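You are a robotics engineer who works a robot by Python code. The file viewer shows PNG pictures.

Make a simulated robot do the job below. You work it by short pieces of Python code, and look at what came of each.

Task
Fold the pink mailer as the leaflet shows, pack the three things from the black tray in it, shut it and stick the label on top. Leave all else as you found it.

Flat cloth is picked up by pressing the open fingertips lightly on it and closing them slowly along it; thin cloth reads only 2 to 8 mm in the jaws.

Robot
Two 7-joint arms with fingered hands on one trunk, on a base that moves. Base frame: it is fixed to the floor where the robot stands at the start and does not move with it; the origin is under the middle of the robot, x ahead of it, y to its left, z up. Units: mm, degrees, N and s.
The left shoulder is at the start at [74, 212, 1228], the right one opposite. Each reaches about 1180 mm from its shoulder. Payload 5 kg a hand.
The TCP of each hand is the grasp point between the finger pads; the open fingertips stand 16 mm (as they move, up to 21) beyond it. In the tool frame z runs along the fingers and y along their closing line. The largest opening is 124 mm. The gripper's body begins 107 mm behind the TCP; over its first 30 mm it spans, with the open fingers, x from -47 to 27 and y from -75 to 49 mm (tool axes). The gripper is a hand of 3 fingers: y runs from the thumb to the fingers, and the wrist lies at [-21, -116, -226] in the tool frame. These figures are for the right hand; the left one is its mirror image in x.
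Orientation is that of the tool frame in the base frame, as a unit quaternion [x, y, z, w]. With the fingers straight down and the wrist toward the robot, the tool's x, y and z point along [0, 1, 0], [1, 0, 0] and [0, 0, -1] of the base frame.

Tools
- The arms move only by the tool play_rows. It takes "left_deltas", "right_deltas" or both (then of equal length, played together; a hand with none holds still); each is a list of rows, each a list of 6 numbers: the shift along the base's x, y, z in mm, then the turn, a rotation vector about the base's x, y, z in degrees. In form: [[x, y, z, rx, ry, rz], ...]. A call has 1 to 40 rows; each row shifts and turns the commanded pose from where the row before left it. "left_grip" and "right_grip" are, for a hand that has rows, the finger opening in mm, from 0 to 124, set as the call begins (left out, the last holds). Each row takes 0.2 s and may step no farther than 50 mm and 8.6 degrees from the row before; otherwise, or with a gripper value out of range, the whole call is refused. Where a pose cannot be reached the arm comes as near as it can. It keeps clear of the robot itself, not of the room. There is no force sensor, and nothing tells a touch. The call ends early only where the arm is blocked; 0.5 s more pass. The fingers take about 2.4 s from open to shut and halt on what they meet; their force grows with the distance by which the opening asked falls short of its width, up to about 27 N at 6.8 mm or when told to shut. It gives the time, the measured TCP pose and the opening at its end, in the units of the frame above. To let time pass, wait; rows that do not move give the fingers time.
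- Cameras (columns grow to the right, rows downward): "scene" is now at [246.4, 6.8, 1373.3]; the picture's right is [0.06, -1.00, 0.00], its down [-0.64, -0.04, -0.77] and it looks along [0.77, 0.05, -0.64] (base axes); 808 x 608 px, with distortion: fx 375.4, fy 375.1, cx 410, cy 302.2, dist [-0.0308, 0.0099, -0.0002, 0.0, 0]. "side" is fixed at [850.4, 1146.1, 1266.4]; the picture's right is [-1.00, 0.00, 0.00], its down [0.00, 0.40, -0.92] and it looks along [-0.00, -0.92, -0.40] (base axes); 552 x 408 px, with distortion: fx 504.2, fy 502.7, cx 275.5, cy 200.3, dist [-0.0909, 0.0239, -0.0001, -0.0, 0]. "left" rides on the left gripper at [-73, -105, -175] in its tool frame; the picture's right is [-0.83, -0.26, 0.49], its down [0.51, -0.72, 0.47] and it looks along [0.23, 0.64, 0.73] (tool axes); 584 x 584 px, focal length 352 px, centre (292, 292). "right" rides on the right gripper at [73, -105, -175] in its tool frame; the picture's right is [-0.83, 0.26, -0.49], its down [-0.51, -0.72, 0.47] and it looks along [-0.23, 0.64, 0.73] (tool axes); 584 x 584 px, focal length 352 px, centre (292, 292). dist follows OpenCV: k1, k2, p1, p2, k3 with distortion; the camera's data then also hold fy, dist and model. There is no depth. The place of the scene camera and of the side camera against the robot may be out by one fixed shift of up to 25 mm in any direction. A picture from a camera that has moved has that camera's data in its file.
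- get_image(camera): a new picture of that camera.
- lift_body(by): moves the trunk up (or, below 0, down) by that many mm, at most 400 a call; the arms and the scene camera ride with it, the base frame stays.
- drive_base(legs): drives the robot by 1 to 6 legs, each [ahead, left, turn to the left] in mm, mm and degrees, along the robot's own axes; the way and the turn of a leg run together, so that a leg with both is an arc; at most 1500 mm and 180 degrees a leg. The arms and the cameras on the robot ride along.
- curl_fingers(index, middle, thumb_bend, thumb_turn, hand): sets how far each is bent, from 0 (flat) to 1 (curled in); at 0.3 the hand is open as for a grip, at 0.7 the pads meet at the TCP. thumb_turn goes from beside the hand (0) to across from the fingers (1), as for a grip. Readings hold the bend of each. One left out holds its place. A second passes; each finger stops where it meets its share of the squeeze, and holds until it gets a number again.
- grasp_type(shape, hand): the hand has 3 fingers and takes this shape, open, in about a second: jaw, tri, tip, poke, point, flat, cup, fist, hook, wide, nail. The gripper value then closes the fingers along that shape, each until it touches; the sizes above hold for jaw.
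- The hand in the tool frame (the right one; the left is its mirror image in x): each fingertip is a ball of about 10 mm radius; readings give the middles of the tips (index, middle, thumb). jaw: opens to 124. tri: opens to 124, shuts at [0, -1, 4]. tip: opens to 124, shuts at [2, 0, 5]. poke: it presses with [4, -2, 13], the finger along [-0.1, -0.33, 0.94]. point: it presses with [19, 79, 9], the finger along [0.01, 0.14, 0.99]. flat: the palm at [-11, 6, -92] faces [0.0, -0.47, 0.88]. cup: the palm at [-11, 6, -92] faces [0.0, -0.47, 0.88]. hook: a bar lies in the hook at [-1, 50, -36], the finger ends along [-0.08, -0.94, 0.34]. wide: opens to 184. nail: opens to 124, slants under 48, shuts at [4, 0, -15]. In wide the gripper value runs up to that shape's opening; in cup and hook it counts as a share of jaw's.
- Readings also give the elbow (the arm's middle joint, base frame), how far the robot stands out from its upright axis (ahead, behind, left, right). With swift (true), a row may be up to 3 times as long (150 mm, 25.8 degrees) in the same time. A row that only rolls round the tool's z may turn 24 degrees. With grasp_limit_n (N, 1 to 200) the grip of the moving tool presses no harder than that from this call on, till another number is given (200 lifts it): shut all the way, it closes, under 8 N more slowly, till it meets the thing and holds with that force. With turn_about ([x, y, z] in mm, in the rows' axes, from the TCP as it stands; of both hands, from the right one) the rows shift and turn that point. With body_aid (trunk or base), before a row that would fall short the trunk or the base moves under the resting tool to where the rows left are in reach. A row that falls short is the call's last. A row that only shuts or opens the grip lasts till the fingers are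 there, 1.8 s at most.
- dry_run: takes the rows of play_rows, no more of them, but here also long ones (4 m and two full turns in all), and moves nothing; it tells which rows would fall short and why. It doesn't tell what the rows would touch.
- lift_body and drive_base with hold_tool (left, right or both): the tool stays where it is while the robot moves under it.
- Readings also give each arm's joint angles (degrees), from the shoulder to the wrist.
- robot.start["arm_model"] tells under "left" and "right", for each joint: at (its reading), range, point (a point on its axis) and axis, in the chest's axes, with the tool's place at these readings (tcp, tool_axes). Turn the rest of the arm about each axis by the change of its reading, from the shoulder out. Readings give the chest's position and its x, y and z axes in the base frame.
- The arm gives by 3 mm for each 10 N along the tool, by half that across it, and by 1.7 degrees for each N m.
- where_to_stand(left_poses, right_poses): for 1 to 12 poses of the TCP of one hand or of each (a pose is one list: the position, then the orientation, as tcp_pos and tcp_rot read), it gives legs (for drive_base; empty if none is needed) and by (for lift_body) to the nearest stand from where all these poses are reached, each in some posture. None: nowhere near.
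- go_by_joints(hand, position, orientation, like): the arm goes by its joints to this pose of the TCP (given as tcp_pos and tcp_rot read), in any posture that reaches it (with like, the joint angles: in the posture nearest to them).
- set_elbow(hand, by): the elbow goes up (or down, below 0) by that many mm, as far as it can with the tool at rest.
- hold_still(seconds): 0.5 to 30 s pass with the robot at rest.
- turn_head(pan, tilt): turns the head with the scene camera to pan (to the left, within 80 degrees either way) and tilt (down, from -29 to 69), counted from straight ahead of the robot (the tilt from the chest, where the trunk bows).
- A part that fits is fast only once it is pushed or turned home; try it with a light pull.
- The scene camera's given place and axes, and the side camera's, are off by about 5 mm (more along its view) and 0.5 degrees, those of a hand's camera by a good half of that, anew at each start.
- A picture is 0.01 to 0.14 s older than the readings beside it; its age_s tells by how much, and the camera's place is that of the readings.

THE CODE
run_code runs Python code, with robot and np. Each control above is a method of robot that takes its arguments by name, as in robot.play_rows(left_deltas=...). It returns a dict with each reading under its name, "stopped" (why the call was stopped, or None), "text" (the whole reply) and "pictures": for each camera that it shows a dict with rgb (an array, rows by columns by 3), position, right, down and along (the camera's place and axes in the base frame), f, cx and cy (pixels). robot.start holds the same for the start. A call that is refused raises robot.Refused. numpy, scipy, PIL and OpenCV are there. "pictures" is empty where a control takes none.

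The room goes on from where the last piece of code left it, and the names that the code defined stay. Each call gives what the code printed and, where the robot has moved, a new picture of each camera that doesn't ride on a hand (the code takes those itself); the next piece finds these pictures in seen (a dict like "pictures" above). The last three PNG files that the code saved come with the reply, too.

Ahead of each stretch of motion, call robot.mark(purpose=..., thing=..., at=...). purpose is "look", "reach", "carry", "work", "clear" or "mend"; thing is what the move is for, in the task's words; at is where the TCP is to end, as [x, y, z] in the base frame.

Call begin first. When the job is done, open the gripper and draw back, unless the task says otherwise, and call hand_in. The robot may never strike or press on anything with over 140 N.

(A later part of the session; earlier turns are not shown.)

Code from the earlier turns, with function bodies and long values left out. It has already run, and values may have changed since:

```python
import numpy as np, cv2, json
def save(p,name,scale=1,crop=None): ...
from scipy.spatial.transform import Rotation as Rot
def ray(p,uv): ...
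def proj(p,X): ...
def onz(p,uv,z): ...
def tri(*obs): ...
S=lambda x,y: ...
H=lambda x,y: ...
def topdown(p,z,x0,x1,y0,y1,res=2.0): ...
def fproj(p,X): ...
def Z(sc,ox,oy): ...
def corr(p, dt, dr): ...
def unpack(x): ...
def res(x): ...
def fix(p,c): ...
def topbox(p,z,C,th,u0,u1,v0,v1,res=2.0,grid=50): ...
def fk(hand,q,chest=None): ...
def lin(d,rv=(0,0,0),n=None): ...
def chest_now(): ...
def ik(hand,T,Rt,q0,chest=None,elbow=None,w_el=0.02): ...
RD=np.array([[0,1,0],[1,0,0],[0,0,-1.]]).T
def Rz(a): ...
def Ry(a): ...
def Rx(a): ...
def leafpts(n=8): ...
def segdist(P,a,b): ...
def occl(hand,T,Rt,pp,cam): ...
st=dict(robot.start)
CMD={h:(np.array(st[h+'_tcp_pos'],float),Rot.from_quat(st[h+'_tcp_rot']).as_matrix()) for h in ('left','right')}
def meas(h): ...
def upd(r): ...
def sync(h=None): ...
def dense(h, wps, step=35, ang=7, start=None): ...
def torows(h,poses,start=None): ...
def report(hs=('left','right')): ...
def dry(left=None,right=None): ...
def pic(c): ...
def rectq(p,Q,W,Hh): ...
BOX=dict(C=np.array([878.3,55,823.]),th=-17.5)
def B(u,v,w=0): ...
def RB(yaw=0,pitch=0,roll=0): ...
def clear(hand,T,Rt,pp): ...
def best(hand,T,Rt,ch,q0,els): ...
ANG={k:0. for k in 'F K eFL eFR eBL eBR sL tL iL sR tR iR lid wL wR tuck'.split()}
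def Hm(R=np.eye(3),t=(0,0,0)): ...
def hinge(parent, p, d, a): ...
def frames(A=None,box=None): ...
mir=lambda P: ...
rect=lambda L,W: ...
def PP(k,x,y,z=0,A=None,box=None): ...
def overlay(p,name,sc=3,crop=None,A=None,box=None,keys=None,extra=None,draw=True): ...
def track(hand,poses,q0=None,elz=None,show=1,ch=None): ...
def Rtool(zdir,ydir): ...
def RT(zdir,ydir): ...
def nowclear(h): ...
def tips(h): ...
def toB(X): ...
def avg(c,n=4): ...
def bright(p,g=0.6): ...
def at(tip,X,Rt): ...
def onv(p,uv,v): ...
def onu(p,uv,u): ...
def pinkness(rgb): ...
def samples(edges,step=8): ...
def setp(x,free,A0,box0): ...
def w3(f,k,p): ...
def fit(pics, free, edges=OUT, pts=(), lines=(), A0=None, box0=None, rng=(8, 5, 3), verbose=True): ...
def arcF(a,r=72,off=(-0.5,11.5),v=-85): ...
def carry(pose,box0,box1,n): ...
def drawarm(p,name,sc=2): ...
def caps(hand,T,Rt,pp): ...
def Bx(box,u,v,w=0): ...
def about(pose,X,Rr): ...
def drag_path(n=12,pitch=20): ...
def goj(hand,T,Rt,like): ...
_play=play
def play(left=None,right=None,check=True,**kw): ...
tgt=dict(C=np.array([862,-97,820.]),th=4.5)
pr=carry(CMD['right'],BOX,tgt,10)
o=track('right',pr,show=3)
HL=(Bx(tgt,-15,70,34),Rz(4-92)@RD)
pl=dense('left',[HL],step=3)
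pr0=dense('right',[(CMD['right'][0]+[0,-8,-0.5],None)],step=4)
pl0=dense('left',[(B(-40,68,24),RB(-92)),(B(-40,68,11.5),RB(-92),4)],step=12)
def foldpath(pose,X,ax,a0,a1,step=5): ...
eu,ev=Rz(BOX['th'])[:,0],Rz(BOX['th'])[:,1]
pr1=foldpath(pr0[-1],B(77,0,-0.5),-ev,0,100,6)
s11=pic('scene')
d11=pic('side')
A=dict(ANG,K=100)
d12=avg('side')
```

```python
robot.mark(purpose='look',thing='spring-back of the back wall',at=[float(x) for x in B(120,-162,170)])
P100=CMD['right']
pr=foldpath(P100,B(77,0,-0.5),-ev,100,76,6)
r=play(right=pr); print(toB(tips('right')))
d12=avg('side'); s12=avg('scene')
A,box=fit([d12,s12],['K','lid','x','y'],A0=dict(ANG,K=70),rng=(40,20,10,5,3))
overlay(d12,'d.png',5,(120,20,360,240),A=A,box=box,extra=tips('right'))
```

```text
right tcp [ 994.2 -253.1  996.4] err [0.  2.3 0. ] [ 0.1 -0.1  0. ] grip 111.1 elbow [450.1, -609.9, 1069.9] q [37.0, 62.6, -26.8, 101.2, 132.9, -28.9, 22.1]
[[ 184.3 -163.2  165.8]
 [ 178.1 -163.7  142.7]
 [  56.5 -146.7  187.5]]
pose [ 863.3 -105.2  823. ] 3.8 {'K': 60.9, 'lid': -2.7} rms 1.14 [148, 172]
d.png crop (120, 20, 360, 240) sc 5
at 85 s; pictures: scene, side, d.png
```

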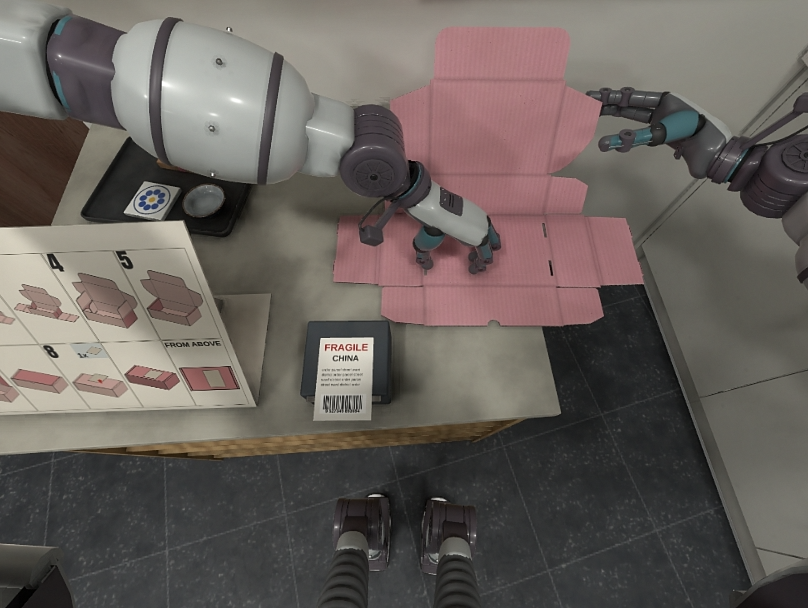

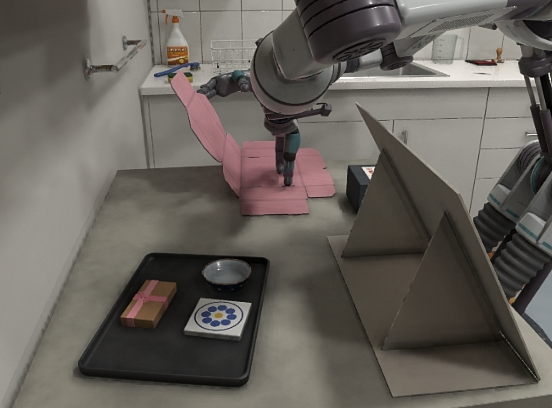

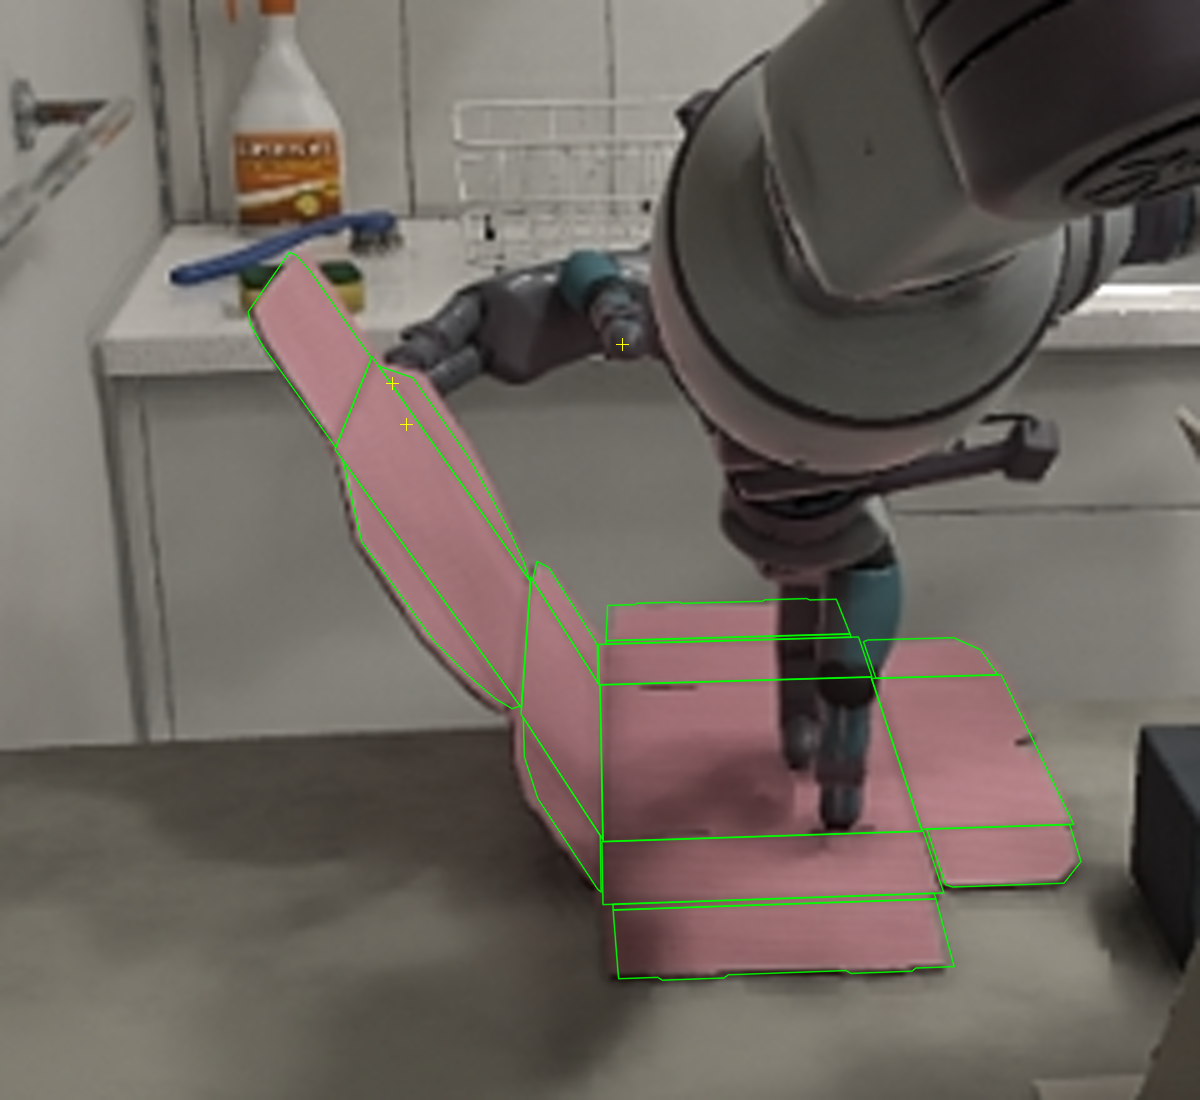

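```python
pr=foldpath(CMD['right'],B(77,0,-0.5),-ev,76,52,6)
r=play(right=pr); print(toB(tips('right')))
d12=avg('side'); s12=avg('scene')
A,box=fit([d12,s12],['K','lid','x','y'],A0=dict(ANG,K=45),rng=(40,20,10,5,3))
overlay(d12,'d.png',5,(100,20,360,240),A=A,box=box,extra=tips('right'))
```

```text
right tcp [1063.4 -249.5  966.7] err [2.3 1.5 2.4] [ 0.3 -0.1 -0.3] grip 110.9 elbow [537.1, -596.3, 1101.1] q [60.9, 60.6, -48.4, 89.7, 119.4, -40.7, 54.0]
[[ 243.8 -163.1  110.4]
 [ 229.8 -164.7   91.6]
 [ 137.  -147.7  182.2]]
pose [ 862.8 -104.8  823. ] 3.8 {'K': 40.4, 'lid': -4.9} rms 1.01 [154, 164]
d.png crop (100, 20, 360, 240) sc 5
at 87 s; pictures: scene, side, d.png
```

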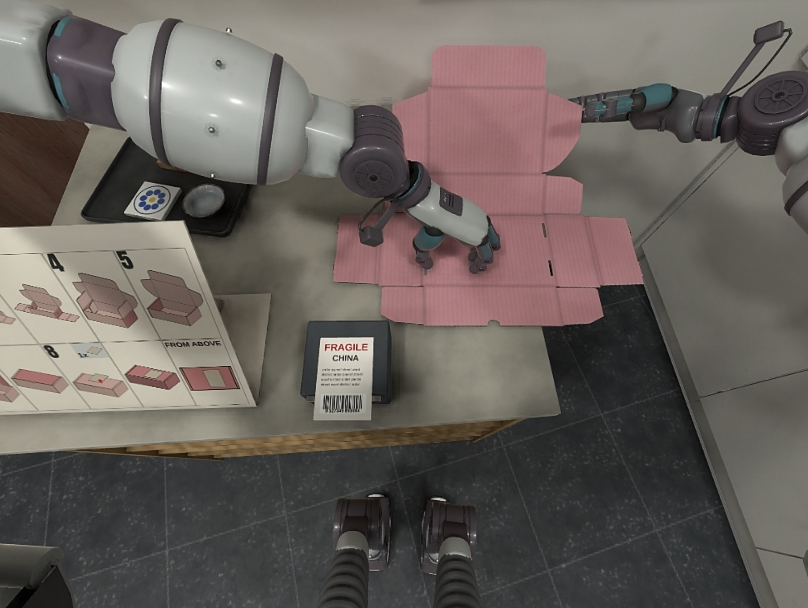

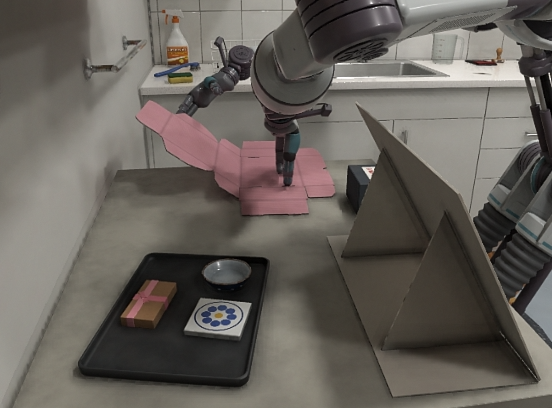

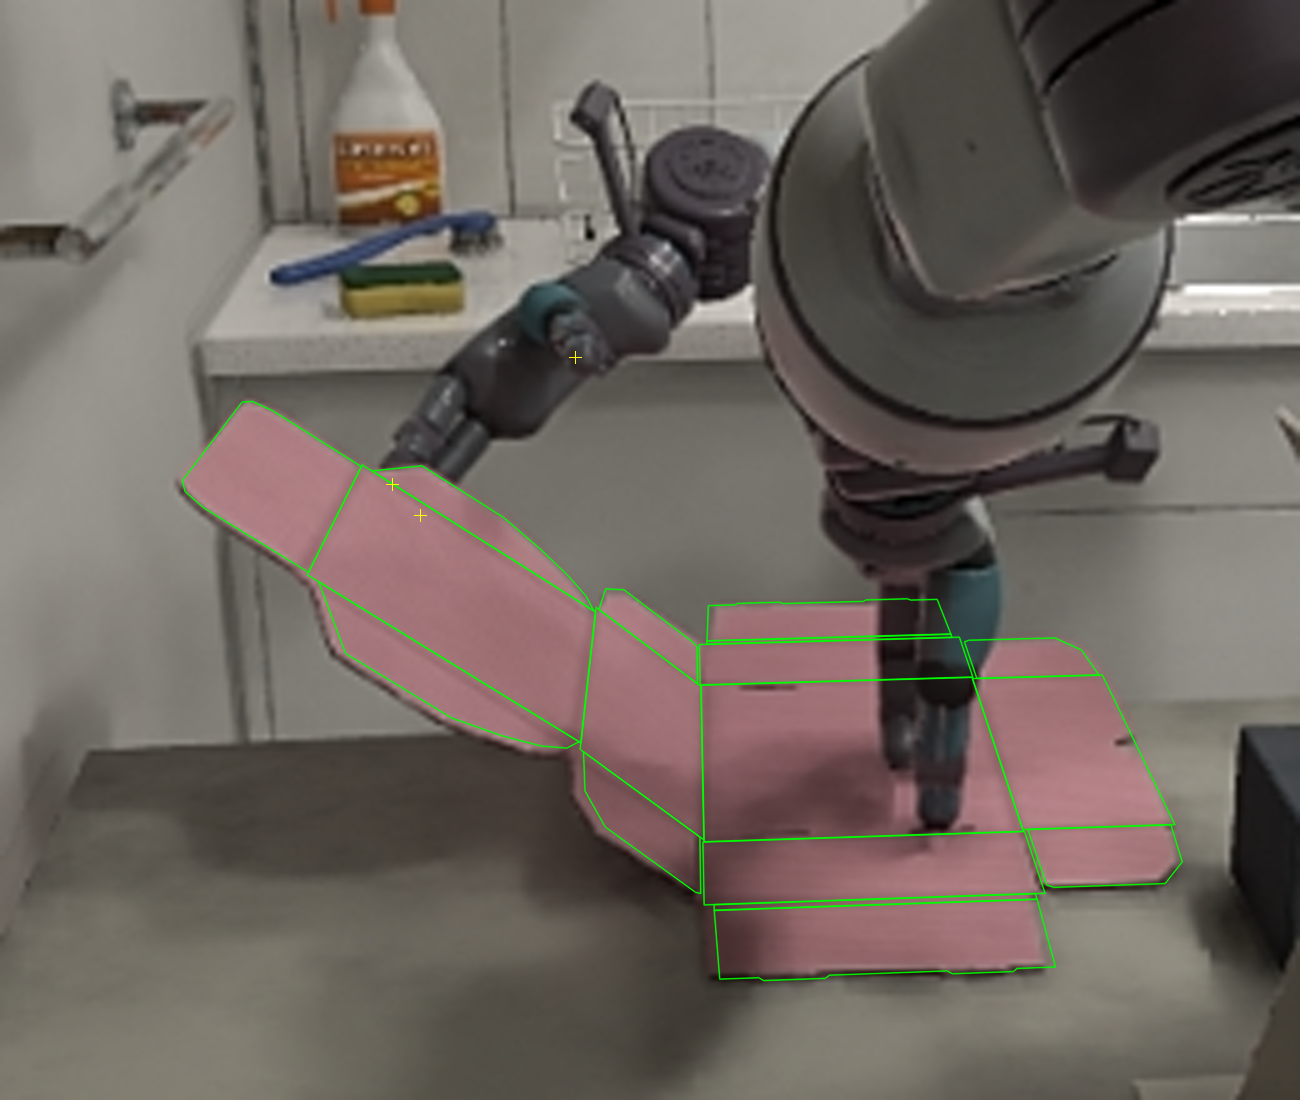

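```python
BOX.update(C=np.array([863.8,-103.5,823.]),th=3.8); eu,ev=Rz(BOX['th'])[:,0],Rz(BOX['th'])[:,1]
RL=RB(-100,15)
pl=dense('left',[(B(-35,85,35),RB(-93,2)),(B(0,240,35),RL),(B(0,243,20),RL,8)],step=25)
_=track('left',pl,show=3)
prA=foldpath(CMD['right'],B(77,0,-0.5),-ev,52,58,0.6)
prB=foldpath(prA[-1],B(77,0,-0.5),-ev,58,150,6)
_=track('right',prA[-1:]+prB,show=3)
```

```text
0 [822. -29. 846.] [ 109.   36. -116.  116.   82.  -29.  -11.] 0.0 [ 758.  486. 1253.] {'leaf': (38, 'bulb'), 'disp': (115, 'cam')}
3 [830.  24. 858.] [ 109.   44. -116.  116.  100.  -27.  -34.] 0.0 [ 719.  539. 1258.] {'leaf': (36, 'bulb')}
6 [841.  91. 858.] [ 105.   53. -112.  113.  122.  -31.  -64.] 0.0 [ 665.  591. 1240.] {'leaf': (24, 'bulb')}
9 [848. 137. 850.] [ 102.   57. -109.  109.  133.  -37.  -80.] 0.0 [ 634.  614. 1228.] {'leaf': (15, 'bulb')}
10 [848. 139. 843.] [ 101.   57. -109.  108.  133.  -37.  -81.] 0.0 [ 634.  614. 1225.] {'leaf': (13, 'bulb')}
0 [1046. -252.  975.] [ 57.  62. -45.  93. 122. -37.  47.] 0.0 [ 516. -605. 1104.] {}
3 [ 996. -255.  996.] [ 39.  64. -30. 101. 136. -28.  21.] 0.0 [ 453. -616. 1086.] {}
6 [ 943. -259. 1002.] [ 21.  59. -13. 105. 150. -29.  -9.] 0.0 [ 388. -597. 1035.] {}
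9 [ 890. -262.  991.] [ 12.  51.  -4. 105. 161. -38. -37.] 0.0 [ 337. -562.  984.] {}
12 [ 843. -265.  966.] [  9.  42.   1. 101. 164. -53. -56.] 0.0 [ 308. -514.  937.] {}
15 [ 806. -268.  927.] [ 10.  35.   2.  94. 164. -71. -70.] 0.0 [ 307. -467.  900.] {}
16 [ 796. -269.  912.] [ 11.  33.   1.  90. 164. -77. -75.] 0.0 [ 314. -455.  891.] {}
at 87 s; pictures: none, as the robot has not moved
```

```python
robot.mark(purpose='reach',thing='left side panel of the pink mailer',at=[float(x) for x in B(0,243,14)])
r=upd(robot.set_elbow(hand='left',by=100)); report(['left']); print(nowclear('left'))
o=track('left',pl,show=3)
if min(clear('left',p[0],p[1],x[2]).get('leaf',(120,))[0] for p,x in zip(pl,o))>30:
    r=play(left=pl,right=prA,lg=10,rg=0); print(nowclear('left'),toB(tips('left')),toB(tips('right')))
    d12=avg('side'); s12=avg('scene')
    A,box=fit([d12,s12],['K','lid','x','y','th'],A0=dict(ANG,K=58),rng=(20,10,5,3))
    overlay(s12,'s.png',None,A=A,box=box)
```

```text
left tcp [822.4 -39.4 838.9] err [ 2.1 -2.8  4.4] [-0.9  0.1  0. ] grip 61.2 elbow [795.8, 413.2, 1347.8] q [122.2, 25.4, -134.0, 114.4, 82.4, -12.5, -0.8]
{'leaf': (77, 'bulb'), 'disp': (107, 'cam')}
0 [822. -29. 846.] [ 123.   27. -135.  115.   87.  -12.   -6.] 0.0 [ 787.  425. 1356.] {'leaf': (75, 'bulb'), 'disp': (115, 'cam')}
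3 [830.  24. 858.] [ 120.   38. -130.  115.  113.  -17.  -43.] 0.0 [ 743.  507. 1323.] {'leaf': (54, 'bulb')}
6 [841.  91. 858.] [ 114.   50. -123.  112.  133.  -26.  -72.] 0.0 [ 684.  577. 1283.] {'leaf': (41, 'bulb')}
9 [848. 137. 850.] [ 110.   55. -121.  108.  143.  -33.  -88.] 0.0 [ 652.  604. 1265.] {'leaf': (29, 'bulb')}
10 [848. 139. 843.] [ 109.   55. -121.  108.  143.  -33.  -89.] 0.0 [ 653.  603. 1262.] {'leaf': (27, 'bulb')}
at 88 s; pictures: scene, side
```

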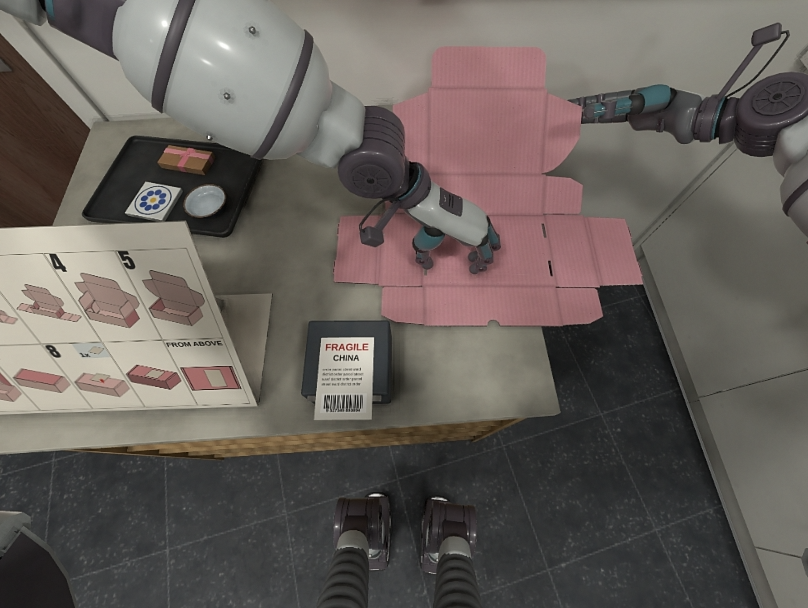

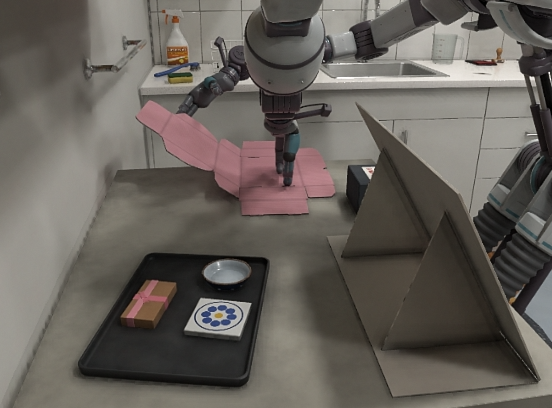

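```python
RL=RB(-105,10)
pl=dense('left',[(B(-25,85,35),RB(-95,2)),(B(18,247,35),RL),(B(18,250,20),RL,8)],step=25)
o=track('left',pl,show=3)
if min(clear('left',p[0],p[1],x[2]).get('leaf',(120,))[0] for p,x in zip(pl,o))>30:
    r=play(left=pl,right=prA,lg=10,rg=0); print(nowclear('left'),toB(tips('left')),toB(tips('right')))
    d12=avg('side'); s12=avg('scene')
    A,box=fit([d12,s12],['K','lid','x','y','th'],A0=dict(ANG,K=58),rng=(20,10,5,3))
    overlay(s12,'s.png',None,A=A,box=box)
```

```text
0 [827. -28. 846.] [ 122.   28. -133.  114.   93.  -14.  -14.] 0.0 [ 786.  430. 1348.] {'leaf': (76, 'bulb'), 'disp': (119, 'cam')}
3 [842.  27. 858.] [ 119.   38. -127.  113.  117.  -21.  -48.] 0.0 [ 746.  505. 1317.] {'leaf': (64, 'bulb')}
6 [856.  97. 858.] [ 115.   47. -124.  109.  132.  -31.  -73.] 0.0 [ 700.  561. 1294.] {'leaf': (62, 'bulb')}
9 [865. 146. 850.] [ 113.   51. -123.  105.  140.  -38.  -86.] 0.0 [ 676.  585. 1282.] {'leaf': (58, 'bulb')}
10 [865. 147. 843.] [ 113.   51. -123.  105.  140.  -37.  -87.] 0.0 [ 677.  584. 1278.] {'leaf': (55, 'bulb')}
left tcp [865.5 145.4 842.3] err [ 0.3 -1.7 -0.7] [-0.1  0.2  0. ] grip 10.4 elbow [654.4, 603.2, 1226.8] q [102.6, 54.1, -108.2, 105.2, 128.2, -43.0, -78.1]
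right tcp [1046.8 -253.8  974.5] err [ 1.1 -1.8 -0.5] [ 0.   0.1 -0.1] grip 17.3 elbow [514.7, -603.5, 1098.5] q [56.4, 62.5, -44.6, 93.2, 122.0, -36.7, 47.7]
{'leaf': (38, 'bulb')} [[  5.6 235.3  17.5]
 [ 29.6 229.   17.6]
 [ 21.8 261.9  13.3]] [[ 193.3 -158.6  149.1]
 [ 175.1 -158.6  130.7]
 [ 151.4 -154.7  163.5]]
pose [837.9 -92.7 823. ] -4.47 {'K': 47.1, 'lid': -1.3} rms 0.63 [132, 181]
s.png crop (302, 18, 660, 368) sc 3.429
at 92 s; pictures: scene, side, s.png
```

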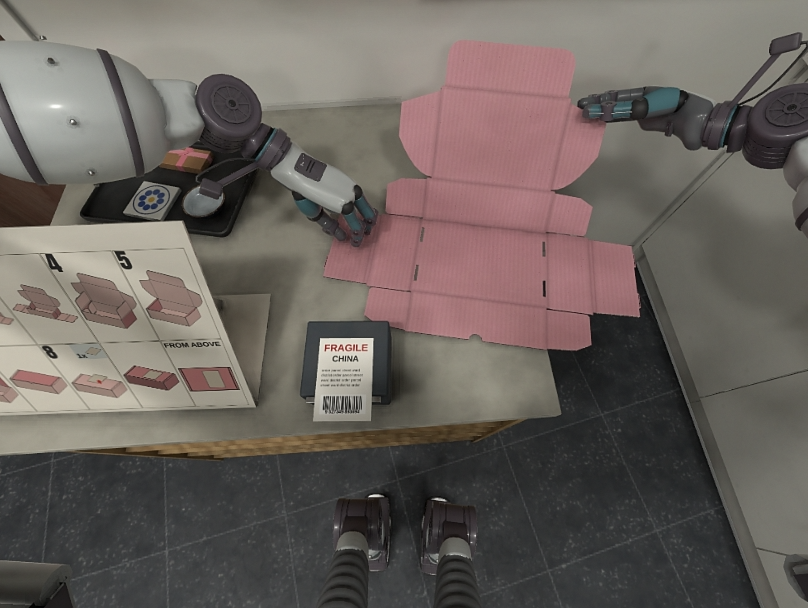

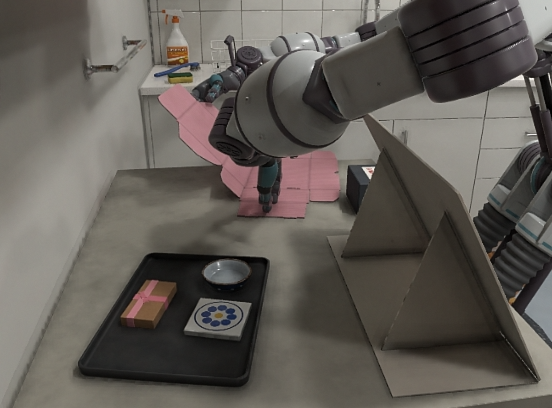

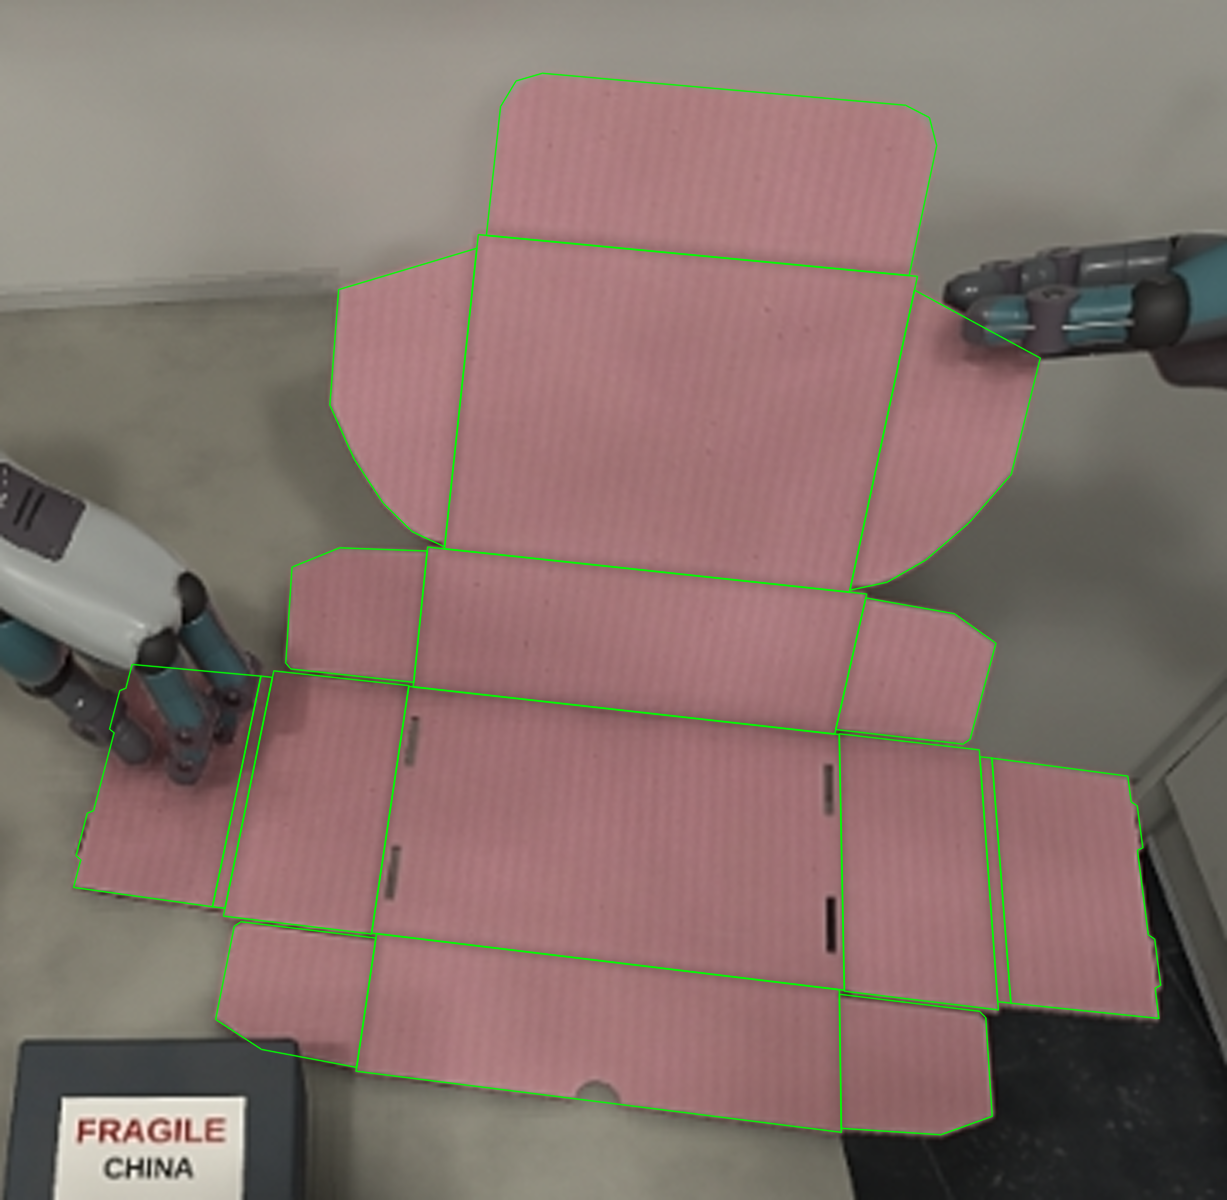

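```python
r=upd(robot.hold_still(seconds=0.5)); print(st['right_grip_width'],st['right_fingertips'])
d12=avg('side'); s12=avg('scene'); r12=avg('right'); l12=avg('left')
A,box=fit([d12,s12,r12,l12],['K','lid','x','y','th','wR'],A0=A,box0=box,rng=(20,10,5,3),verbose=2)
overlay(s12,'s.png',None,A=A,box=box); overlay(r12,'r.png',2,(0,0,584,584),A=A,box=box,extra=tips('right'))
```

```text
0.1 [[8.0, 4.1, 5.5], [-15.5, 5.5, 5.5], [-0.4, -10.5, 3.1]]
pose [835.2 -92.9 823. ] -5.23 {'K': 45.3, 'lid': 1.2, 'wR': 2.7} rms 0.58 [{'F': 26, 'eFL': 14, 'eFR': 12, 'iL': 24, 'tuck': 28, 'wL': 17, 'wR': 12}, {'F': 26, 'eFL': 13, 'eFR': 14, 'eBL': 13, 'eBR': 13, 'iL': 14, 'iR': 24, 'tuck': 33, 'wL': 17, 'wR': 14}, {'eBL': 12, 'eBR': 5, 'iL': 9, 'tuck': 27, 'wL': 17}, {'F': 25, 'eFL': 14, 'eFR': 14, 'iL': 18, 'iR': 24, 'wR': 13}]
s.png crop (302, 19, 660, 371) sc 3.409
r.png crop (0, 0, 584, 584) sc 2
at 93 s; pictures: scene, side, s.png, r.png
```

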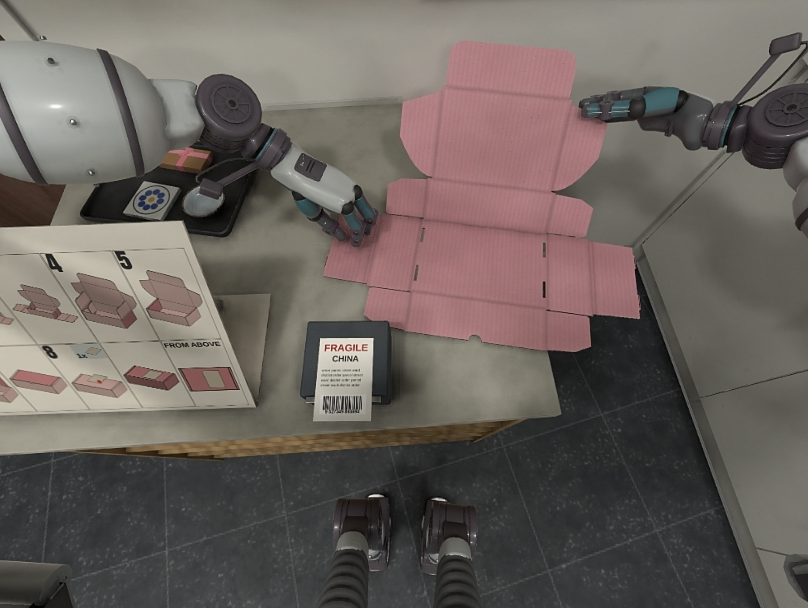

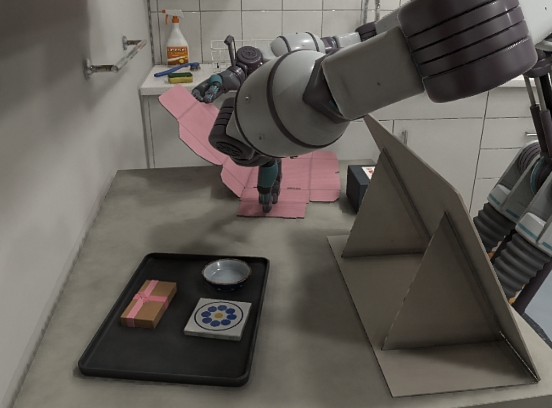

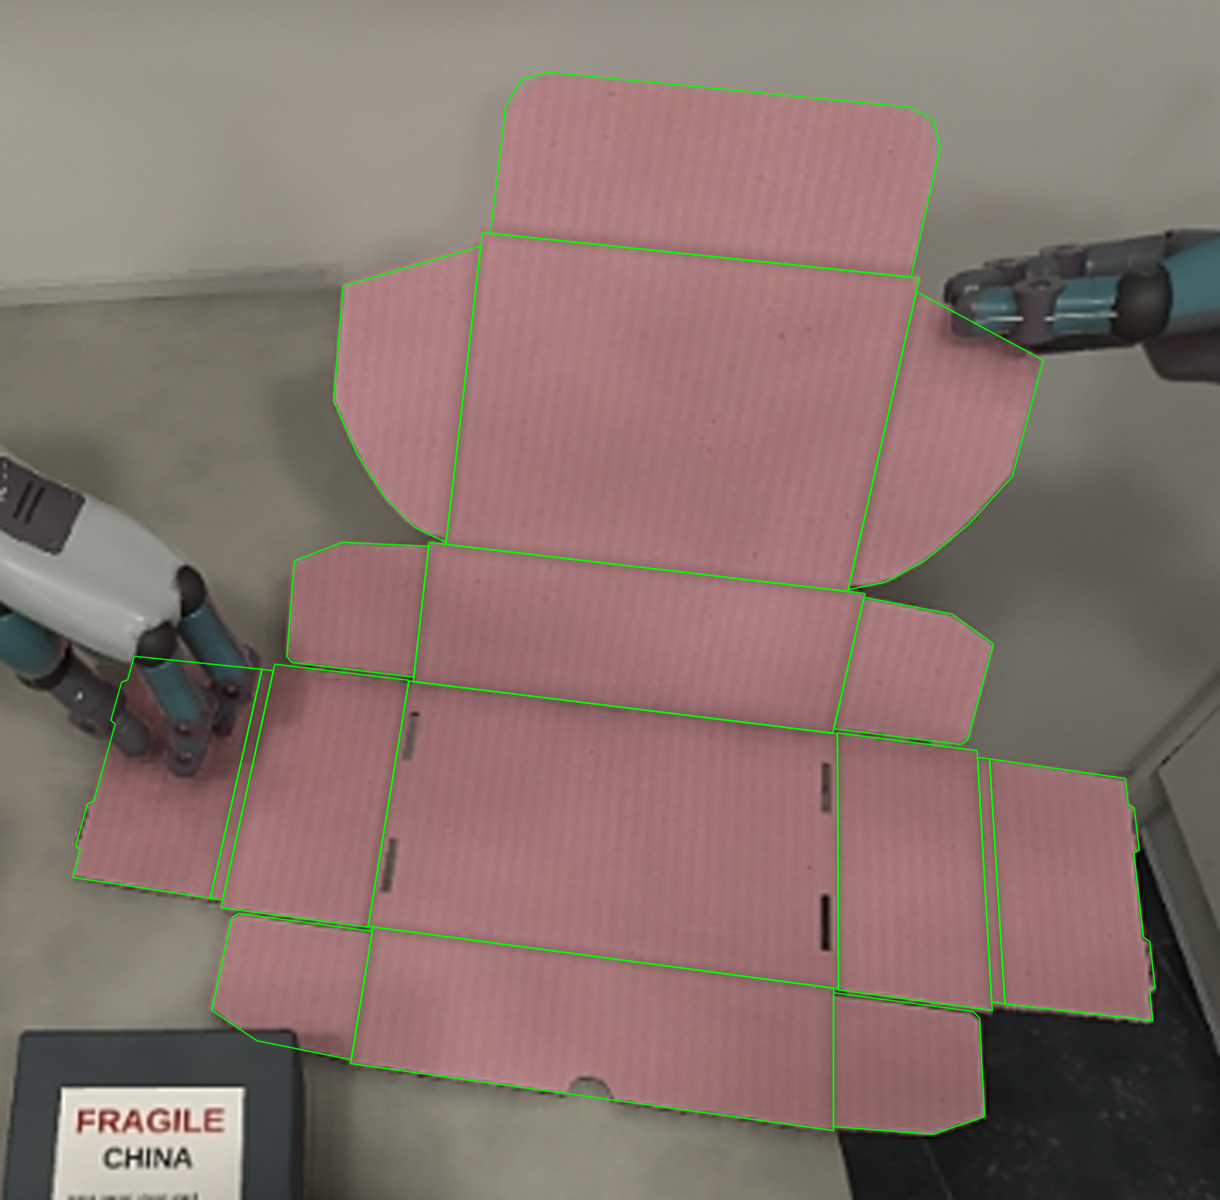

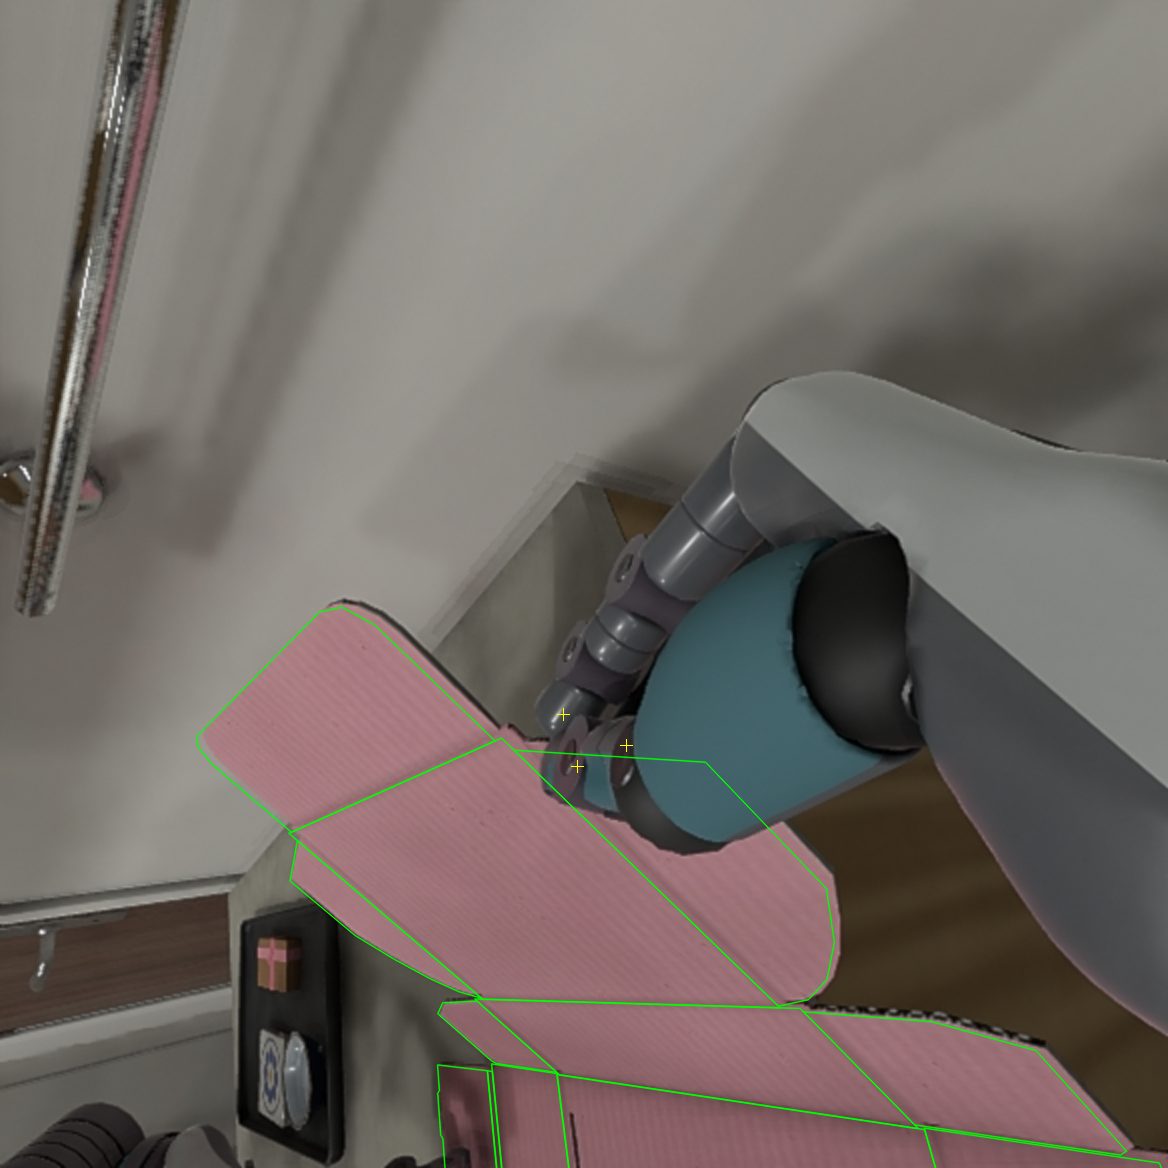

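```python
BOX.update(C=np.array([835.6,-92.9,823.]),th=-5.1); eu,ev=Rz(BOX['th'])[:,0],Rz(BOX['th'])[:,1]
def wingpose(K,r=168,v=-152,pit=8):
    R0=Rot.from_rotvec(-Rz(BOX['th'])[:,0]*np.radians(pit)).as_matrix()@RT((0,1,0),(0,0,-1))
    return about((B(77+r,v,0),R0),B(77,0,-.5),Rot.from_rotvec(-Rz(BOX['th'])[:,1]*np.radians(K)).as_matrix())
robot.mark(purpose='mend',thing='lid wing of the pink mailer',at=[float(x) for x in wingpose(43)[0]])
pl=dense('left',[(CMD['left'][0]+[0,0,6],None)],step=6)
pr=[CMD['right']]*2+dense('right',[wingpose(43)],step=10,ang=4)
r=play(left=pl,right=pr,rg=36)
r=play(right=[CMD['right']],rg=0); print(st['right_fingertips'])
d12=avg('side'); s12=avg('scene'); r12=avg('right'); l12=avg('left')
A,box=fit([d12,s12,r12,l12],['K','lid','x','y','th','wR'],A0=A,box0=box,rng=(20,10,5,3))
overlay(s12,'s.png',None,A=A,box=box)
```

```text
left tcp [865.8 146.3 847.8] err [ 0.6 -0.8 -1.2] [-0.1  0.2  0. ] grip 10.4 elbow [653.9, 603.6, 1229.3] q [102.7, 54.3, -108.0, 105.4, 128.2, -43.4, -77.9]
right tcp [1021.9 -264.8  936.3] err [ 1.1 -2.8 -1.1] [ 0.  -0.2 -0.2] grip 37.9 elbow [492.2, -626.0, 1138.5] q [57.7, 68.5, -54.2, 99.5, 115.2, -27.9, 72.7]
right tcp [1021.7 -264.5  936. ] err [ 0.9 -2.5 -1.4] [ 0.  -0.1 -0.1] grip 1.7 elbow [492.2, -626.0, 1138.5] q [57.7, 68.5, -54.2, 99.5, 115.2, -28.0, 72.7]
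[[8.6, 8.0, 4.0], [-15.2, 5.6, 3.7], [-0.6, -11.8, 3.3]]
pose [822.1 -82.6 823. ] -9.81 {'K': 37.7, 'lid': 0.7, 'wR': 2.6} rms 0.82 [123, 176, 72, 113]
s.png crop (296, 32, 653, 385) sc 3.399
at 97 s; pictures: scene, side, s.png
```

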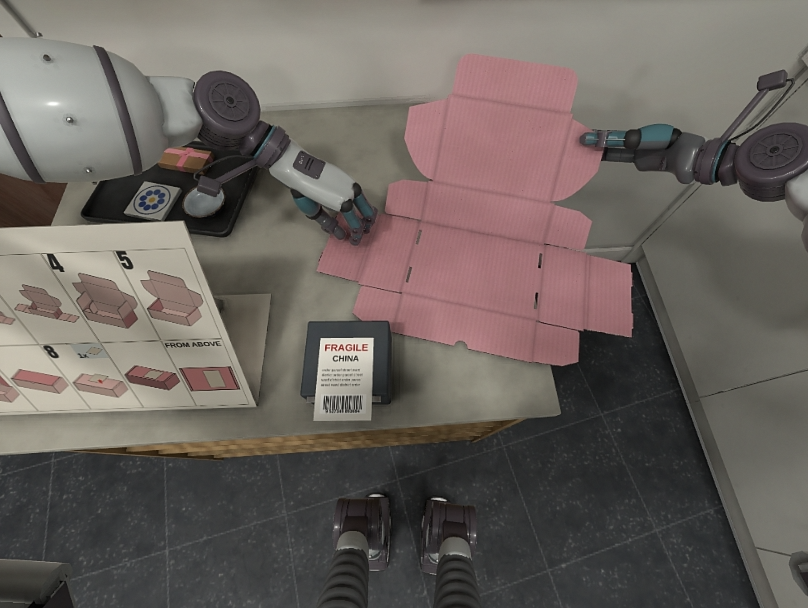

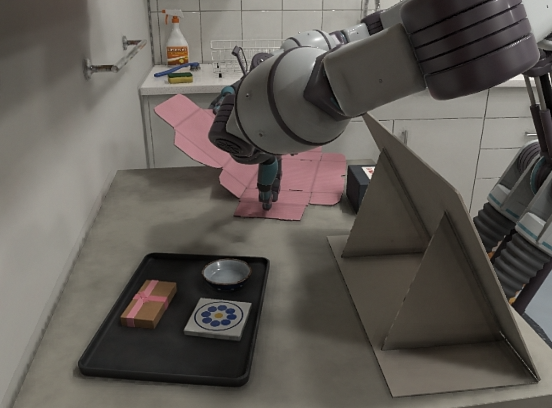

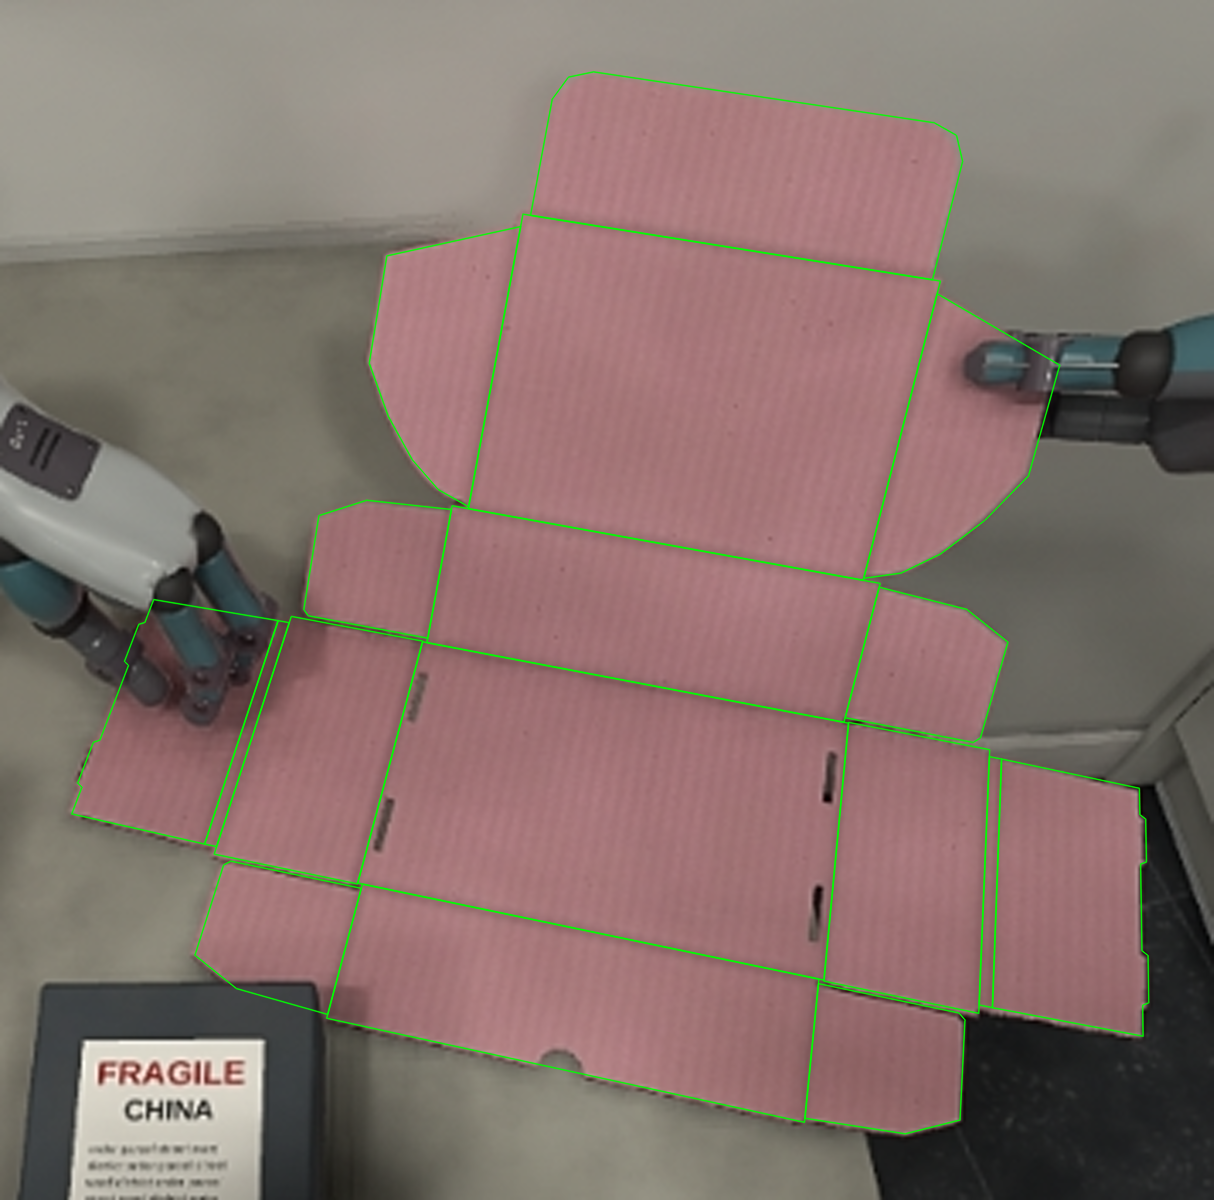

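```python
BOX.update(C=box['C'].copy(),th=box['th']); ANG['K']=38
tgt=dict(C=np.array([868,-102,823.]),th=5.)
pr=carry(CMD['right'],BOX,tgt,12); _=track('right',pr,show=20)
robot.mark(purpose='mend',thing='pink mailer, to the table edge',at=[float(x) for x in pr[-1][0]])
r=play(right=pr)
d12=avg('side'); s12=avg('scene'); r12=avg('right'); l12=avg('left')
A,box=fit([d12,s12,r12,l12],['K','lid','x','y','th','wR'],A0=A,box0=tgt,rng=(30,20,10,5,3))
overlay(s12,'s.png',None,A=A,box=box); print(toB(tips('left')))
```

```text
0 [1026. -260.  937.] [ 58.  68. -54.  99. 116. -29.  72.] 0.0 [ 498. -623. 1135.] {}
11 [1106. -225.  937.] [ 70.  53. -56.  77. 122. -50.  56.] 0.0 [ 602. -555. 1096.] {}
right tcp [1108.5 -225.9  938.1] err [ 2.5 -1.2  0.7] [ 0.  -0.3 -0.1] grip 0.8 elbow [598.4, -551.0, 1087.8] q [68.1, 52.1, -52.9, 77.1, 119.5, -51.1, 56.8]
pose [869.6 -99.7 823. ] 4.71 {'K': 40.3, 'lid': -2.3, 'wR': 0.6} rms 0.7 [138, 182, 79, 81]
s.png crop (311, 19, 660, 343) sc 3.704
[[ -4.9 217.5  22.9]
 [ 19.9 217.1  23. ]
 [  4.7 247.2  18.7]]
at 99 s; pictures: scene, side, s.png
```

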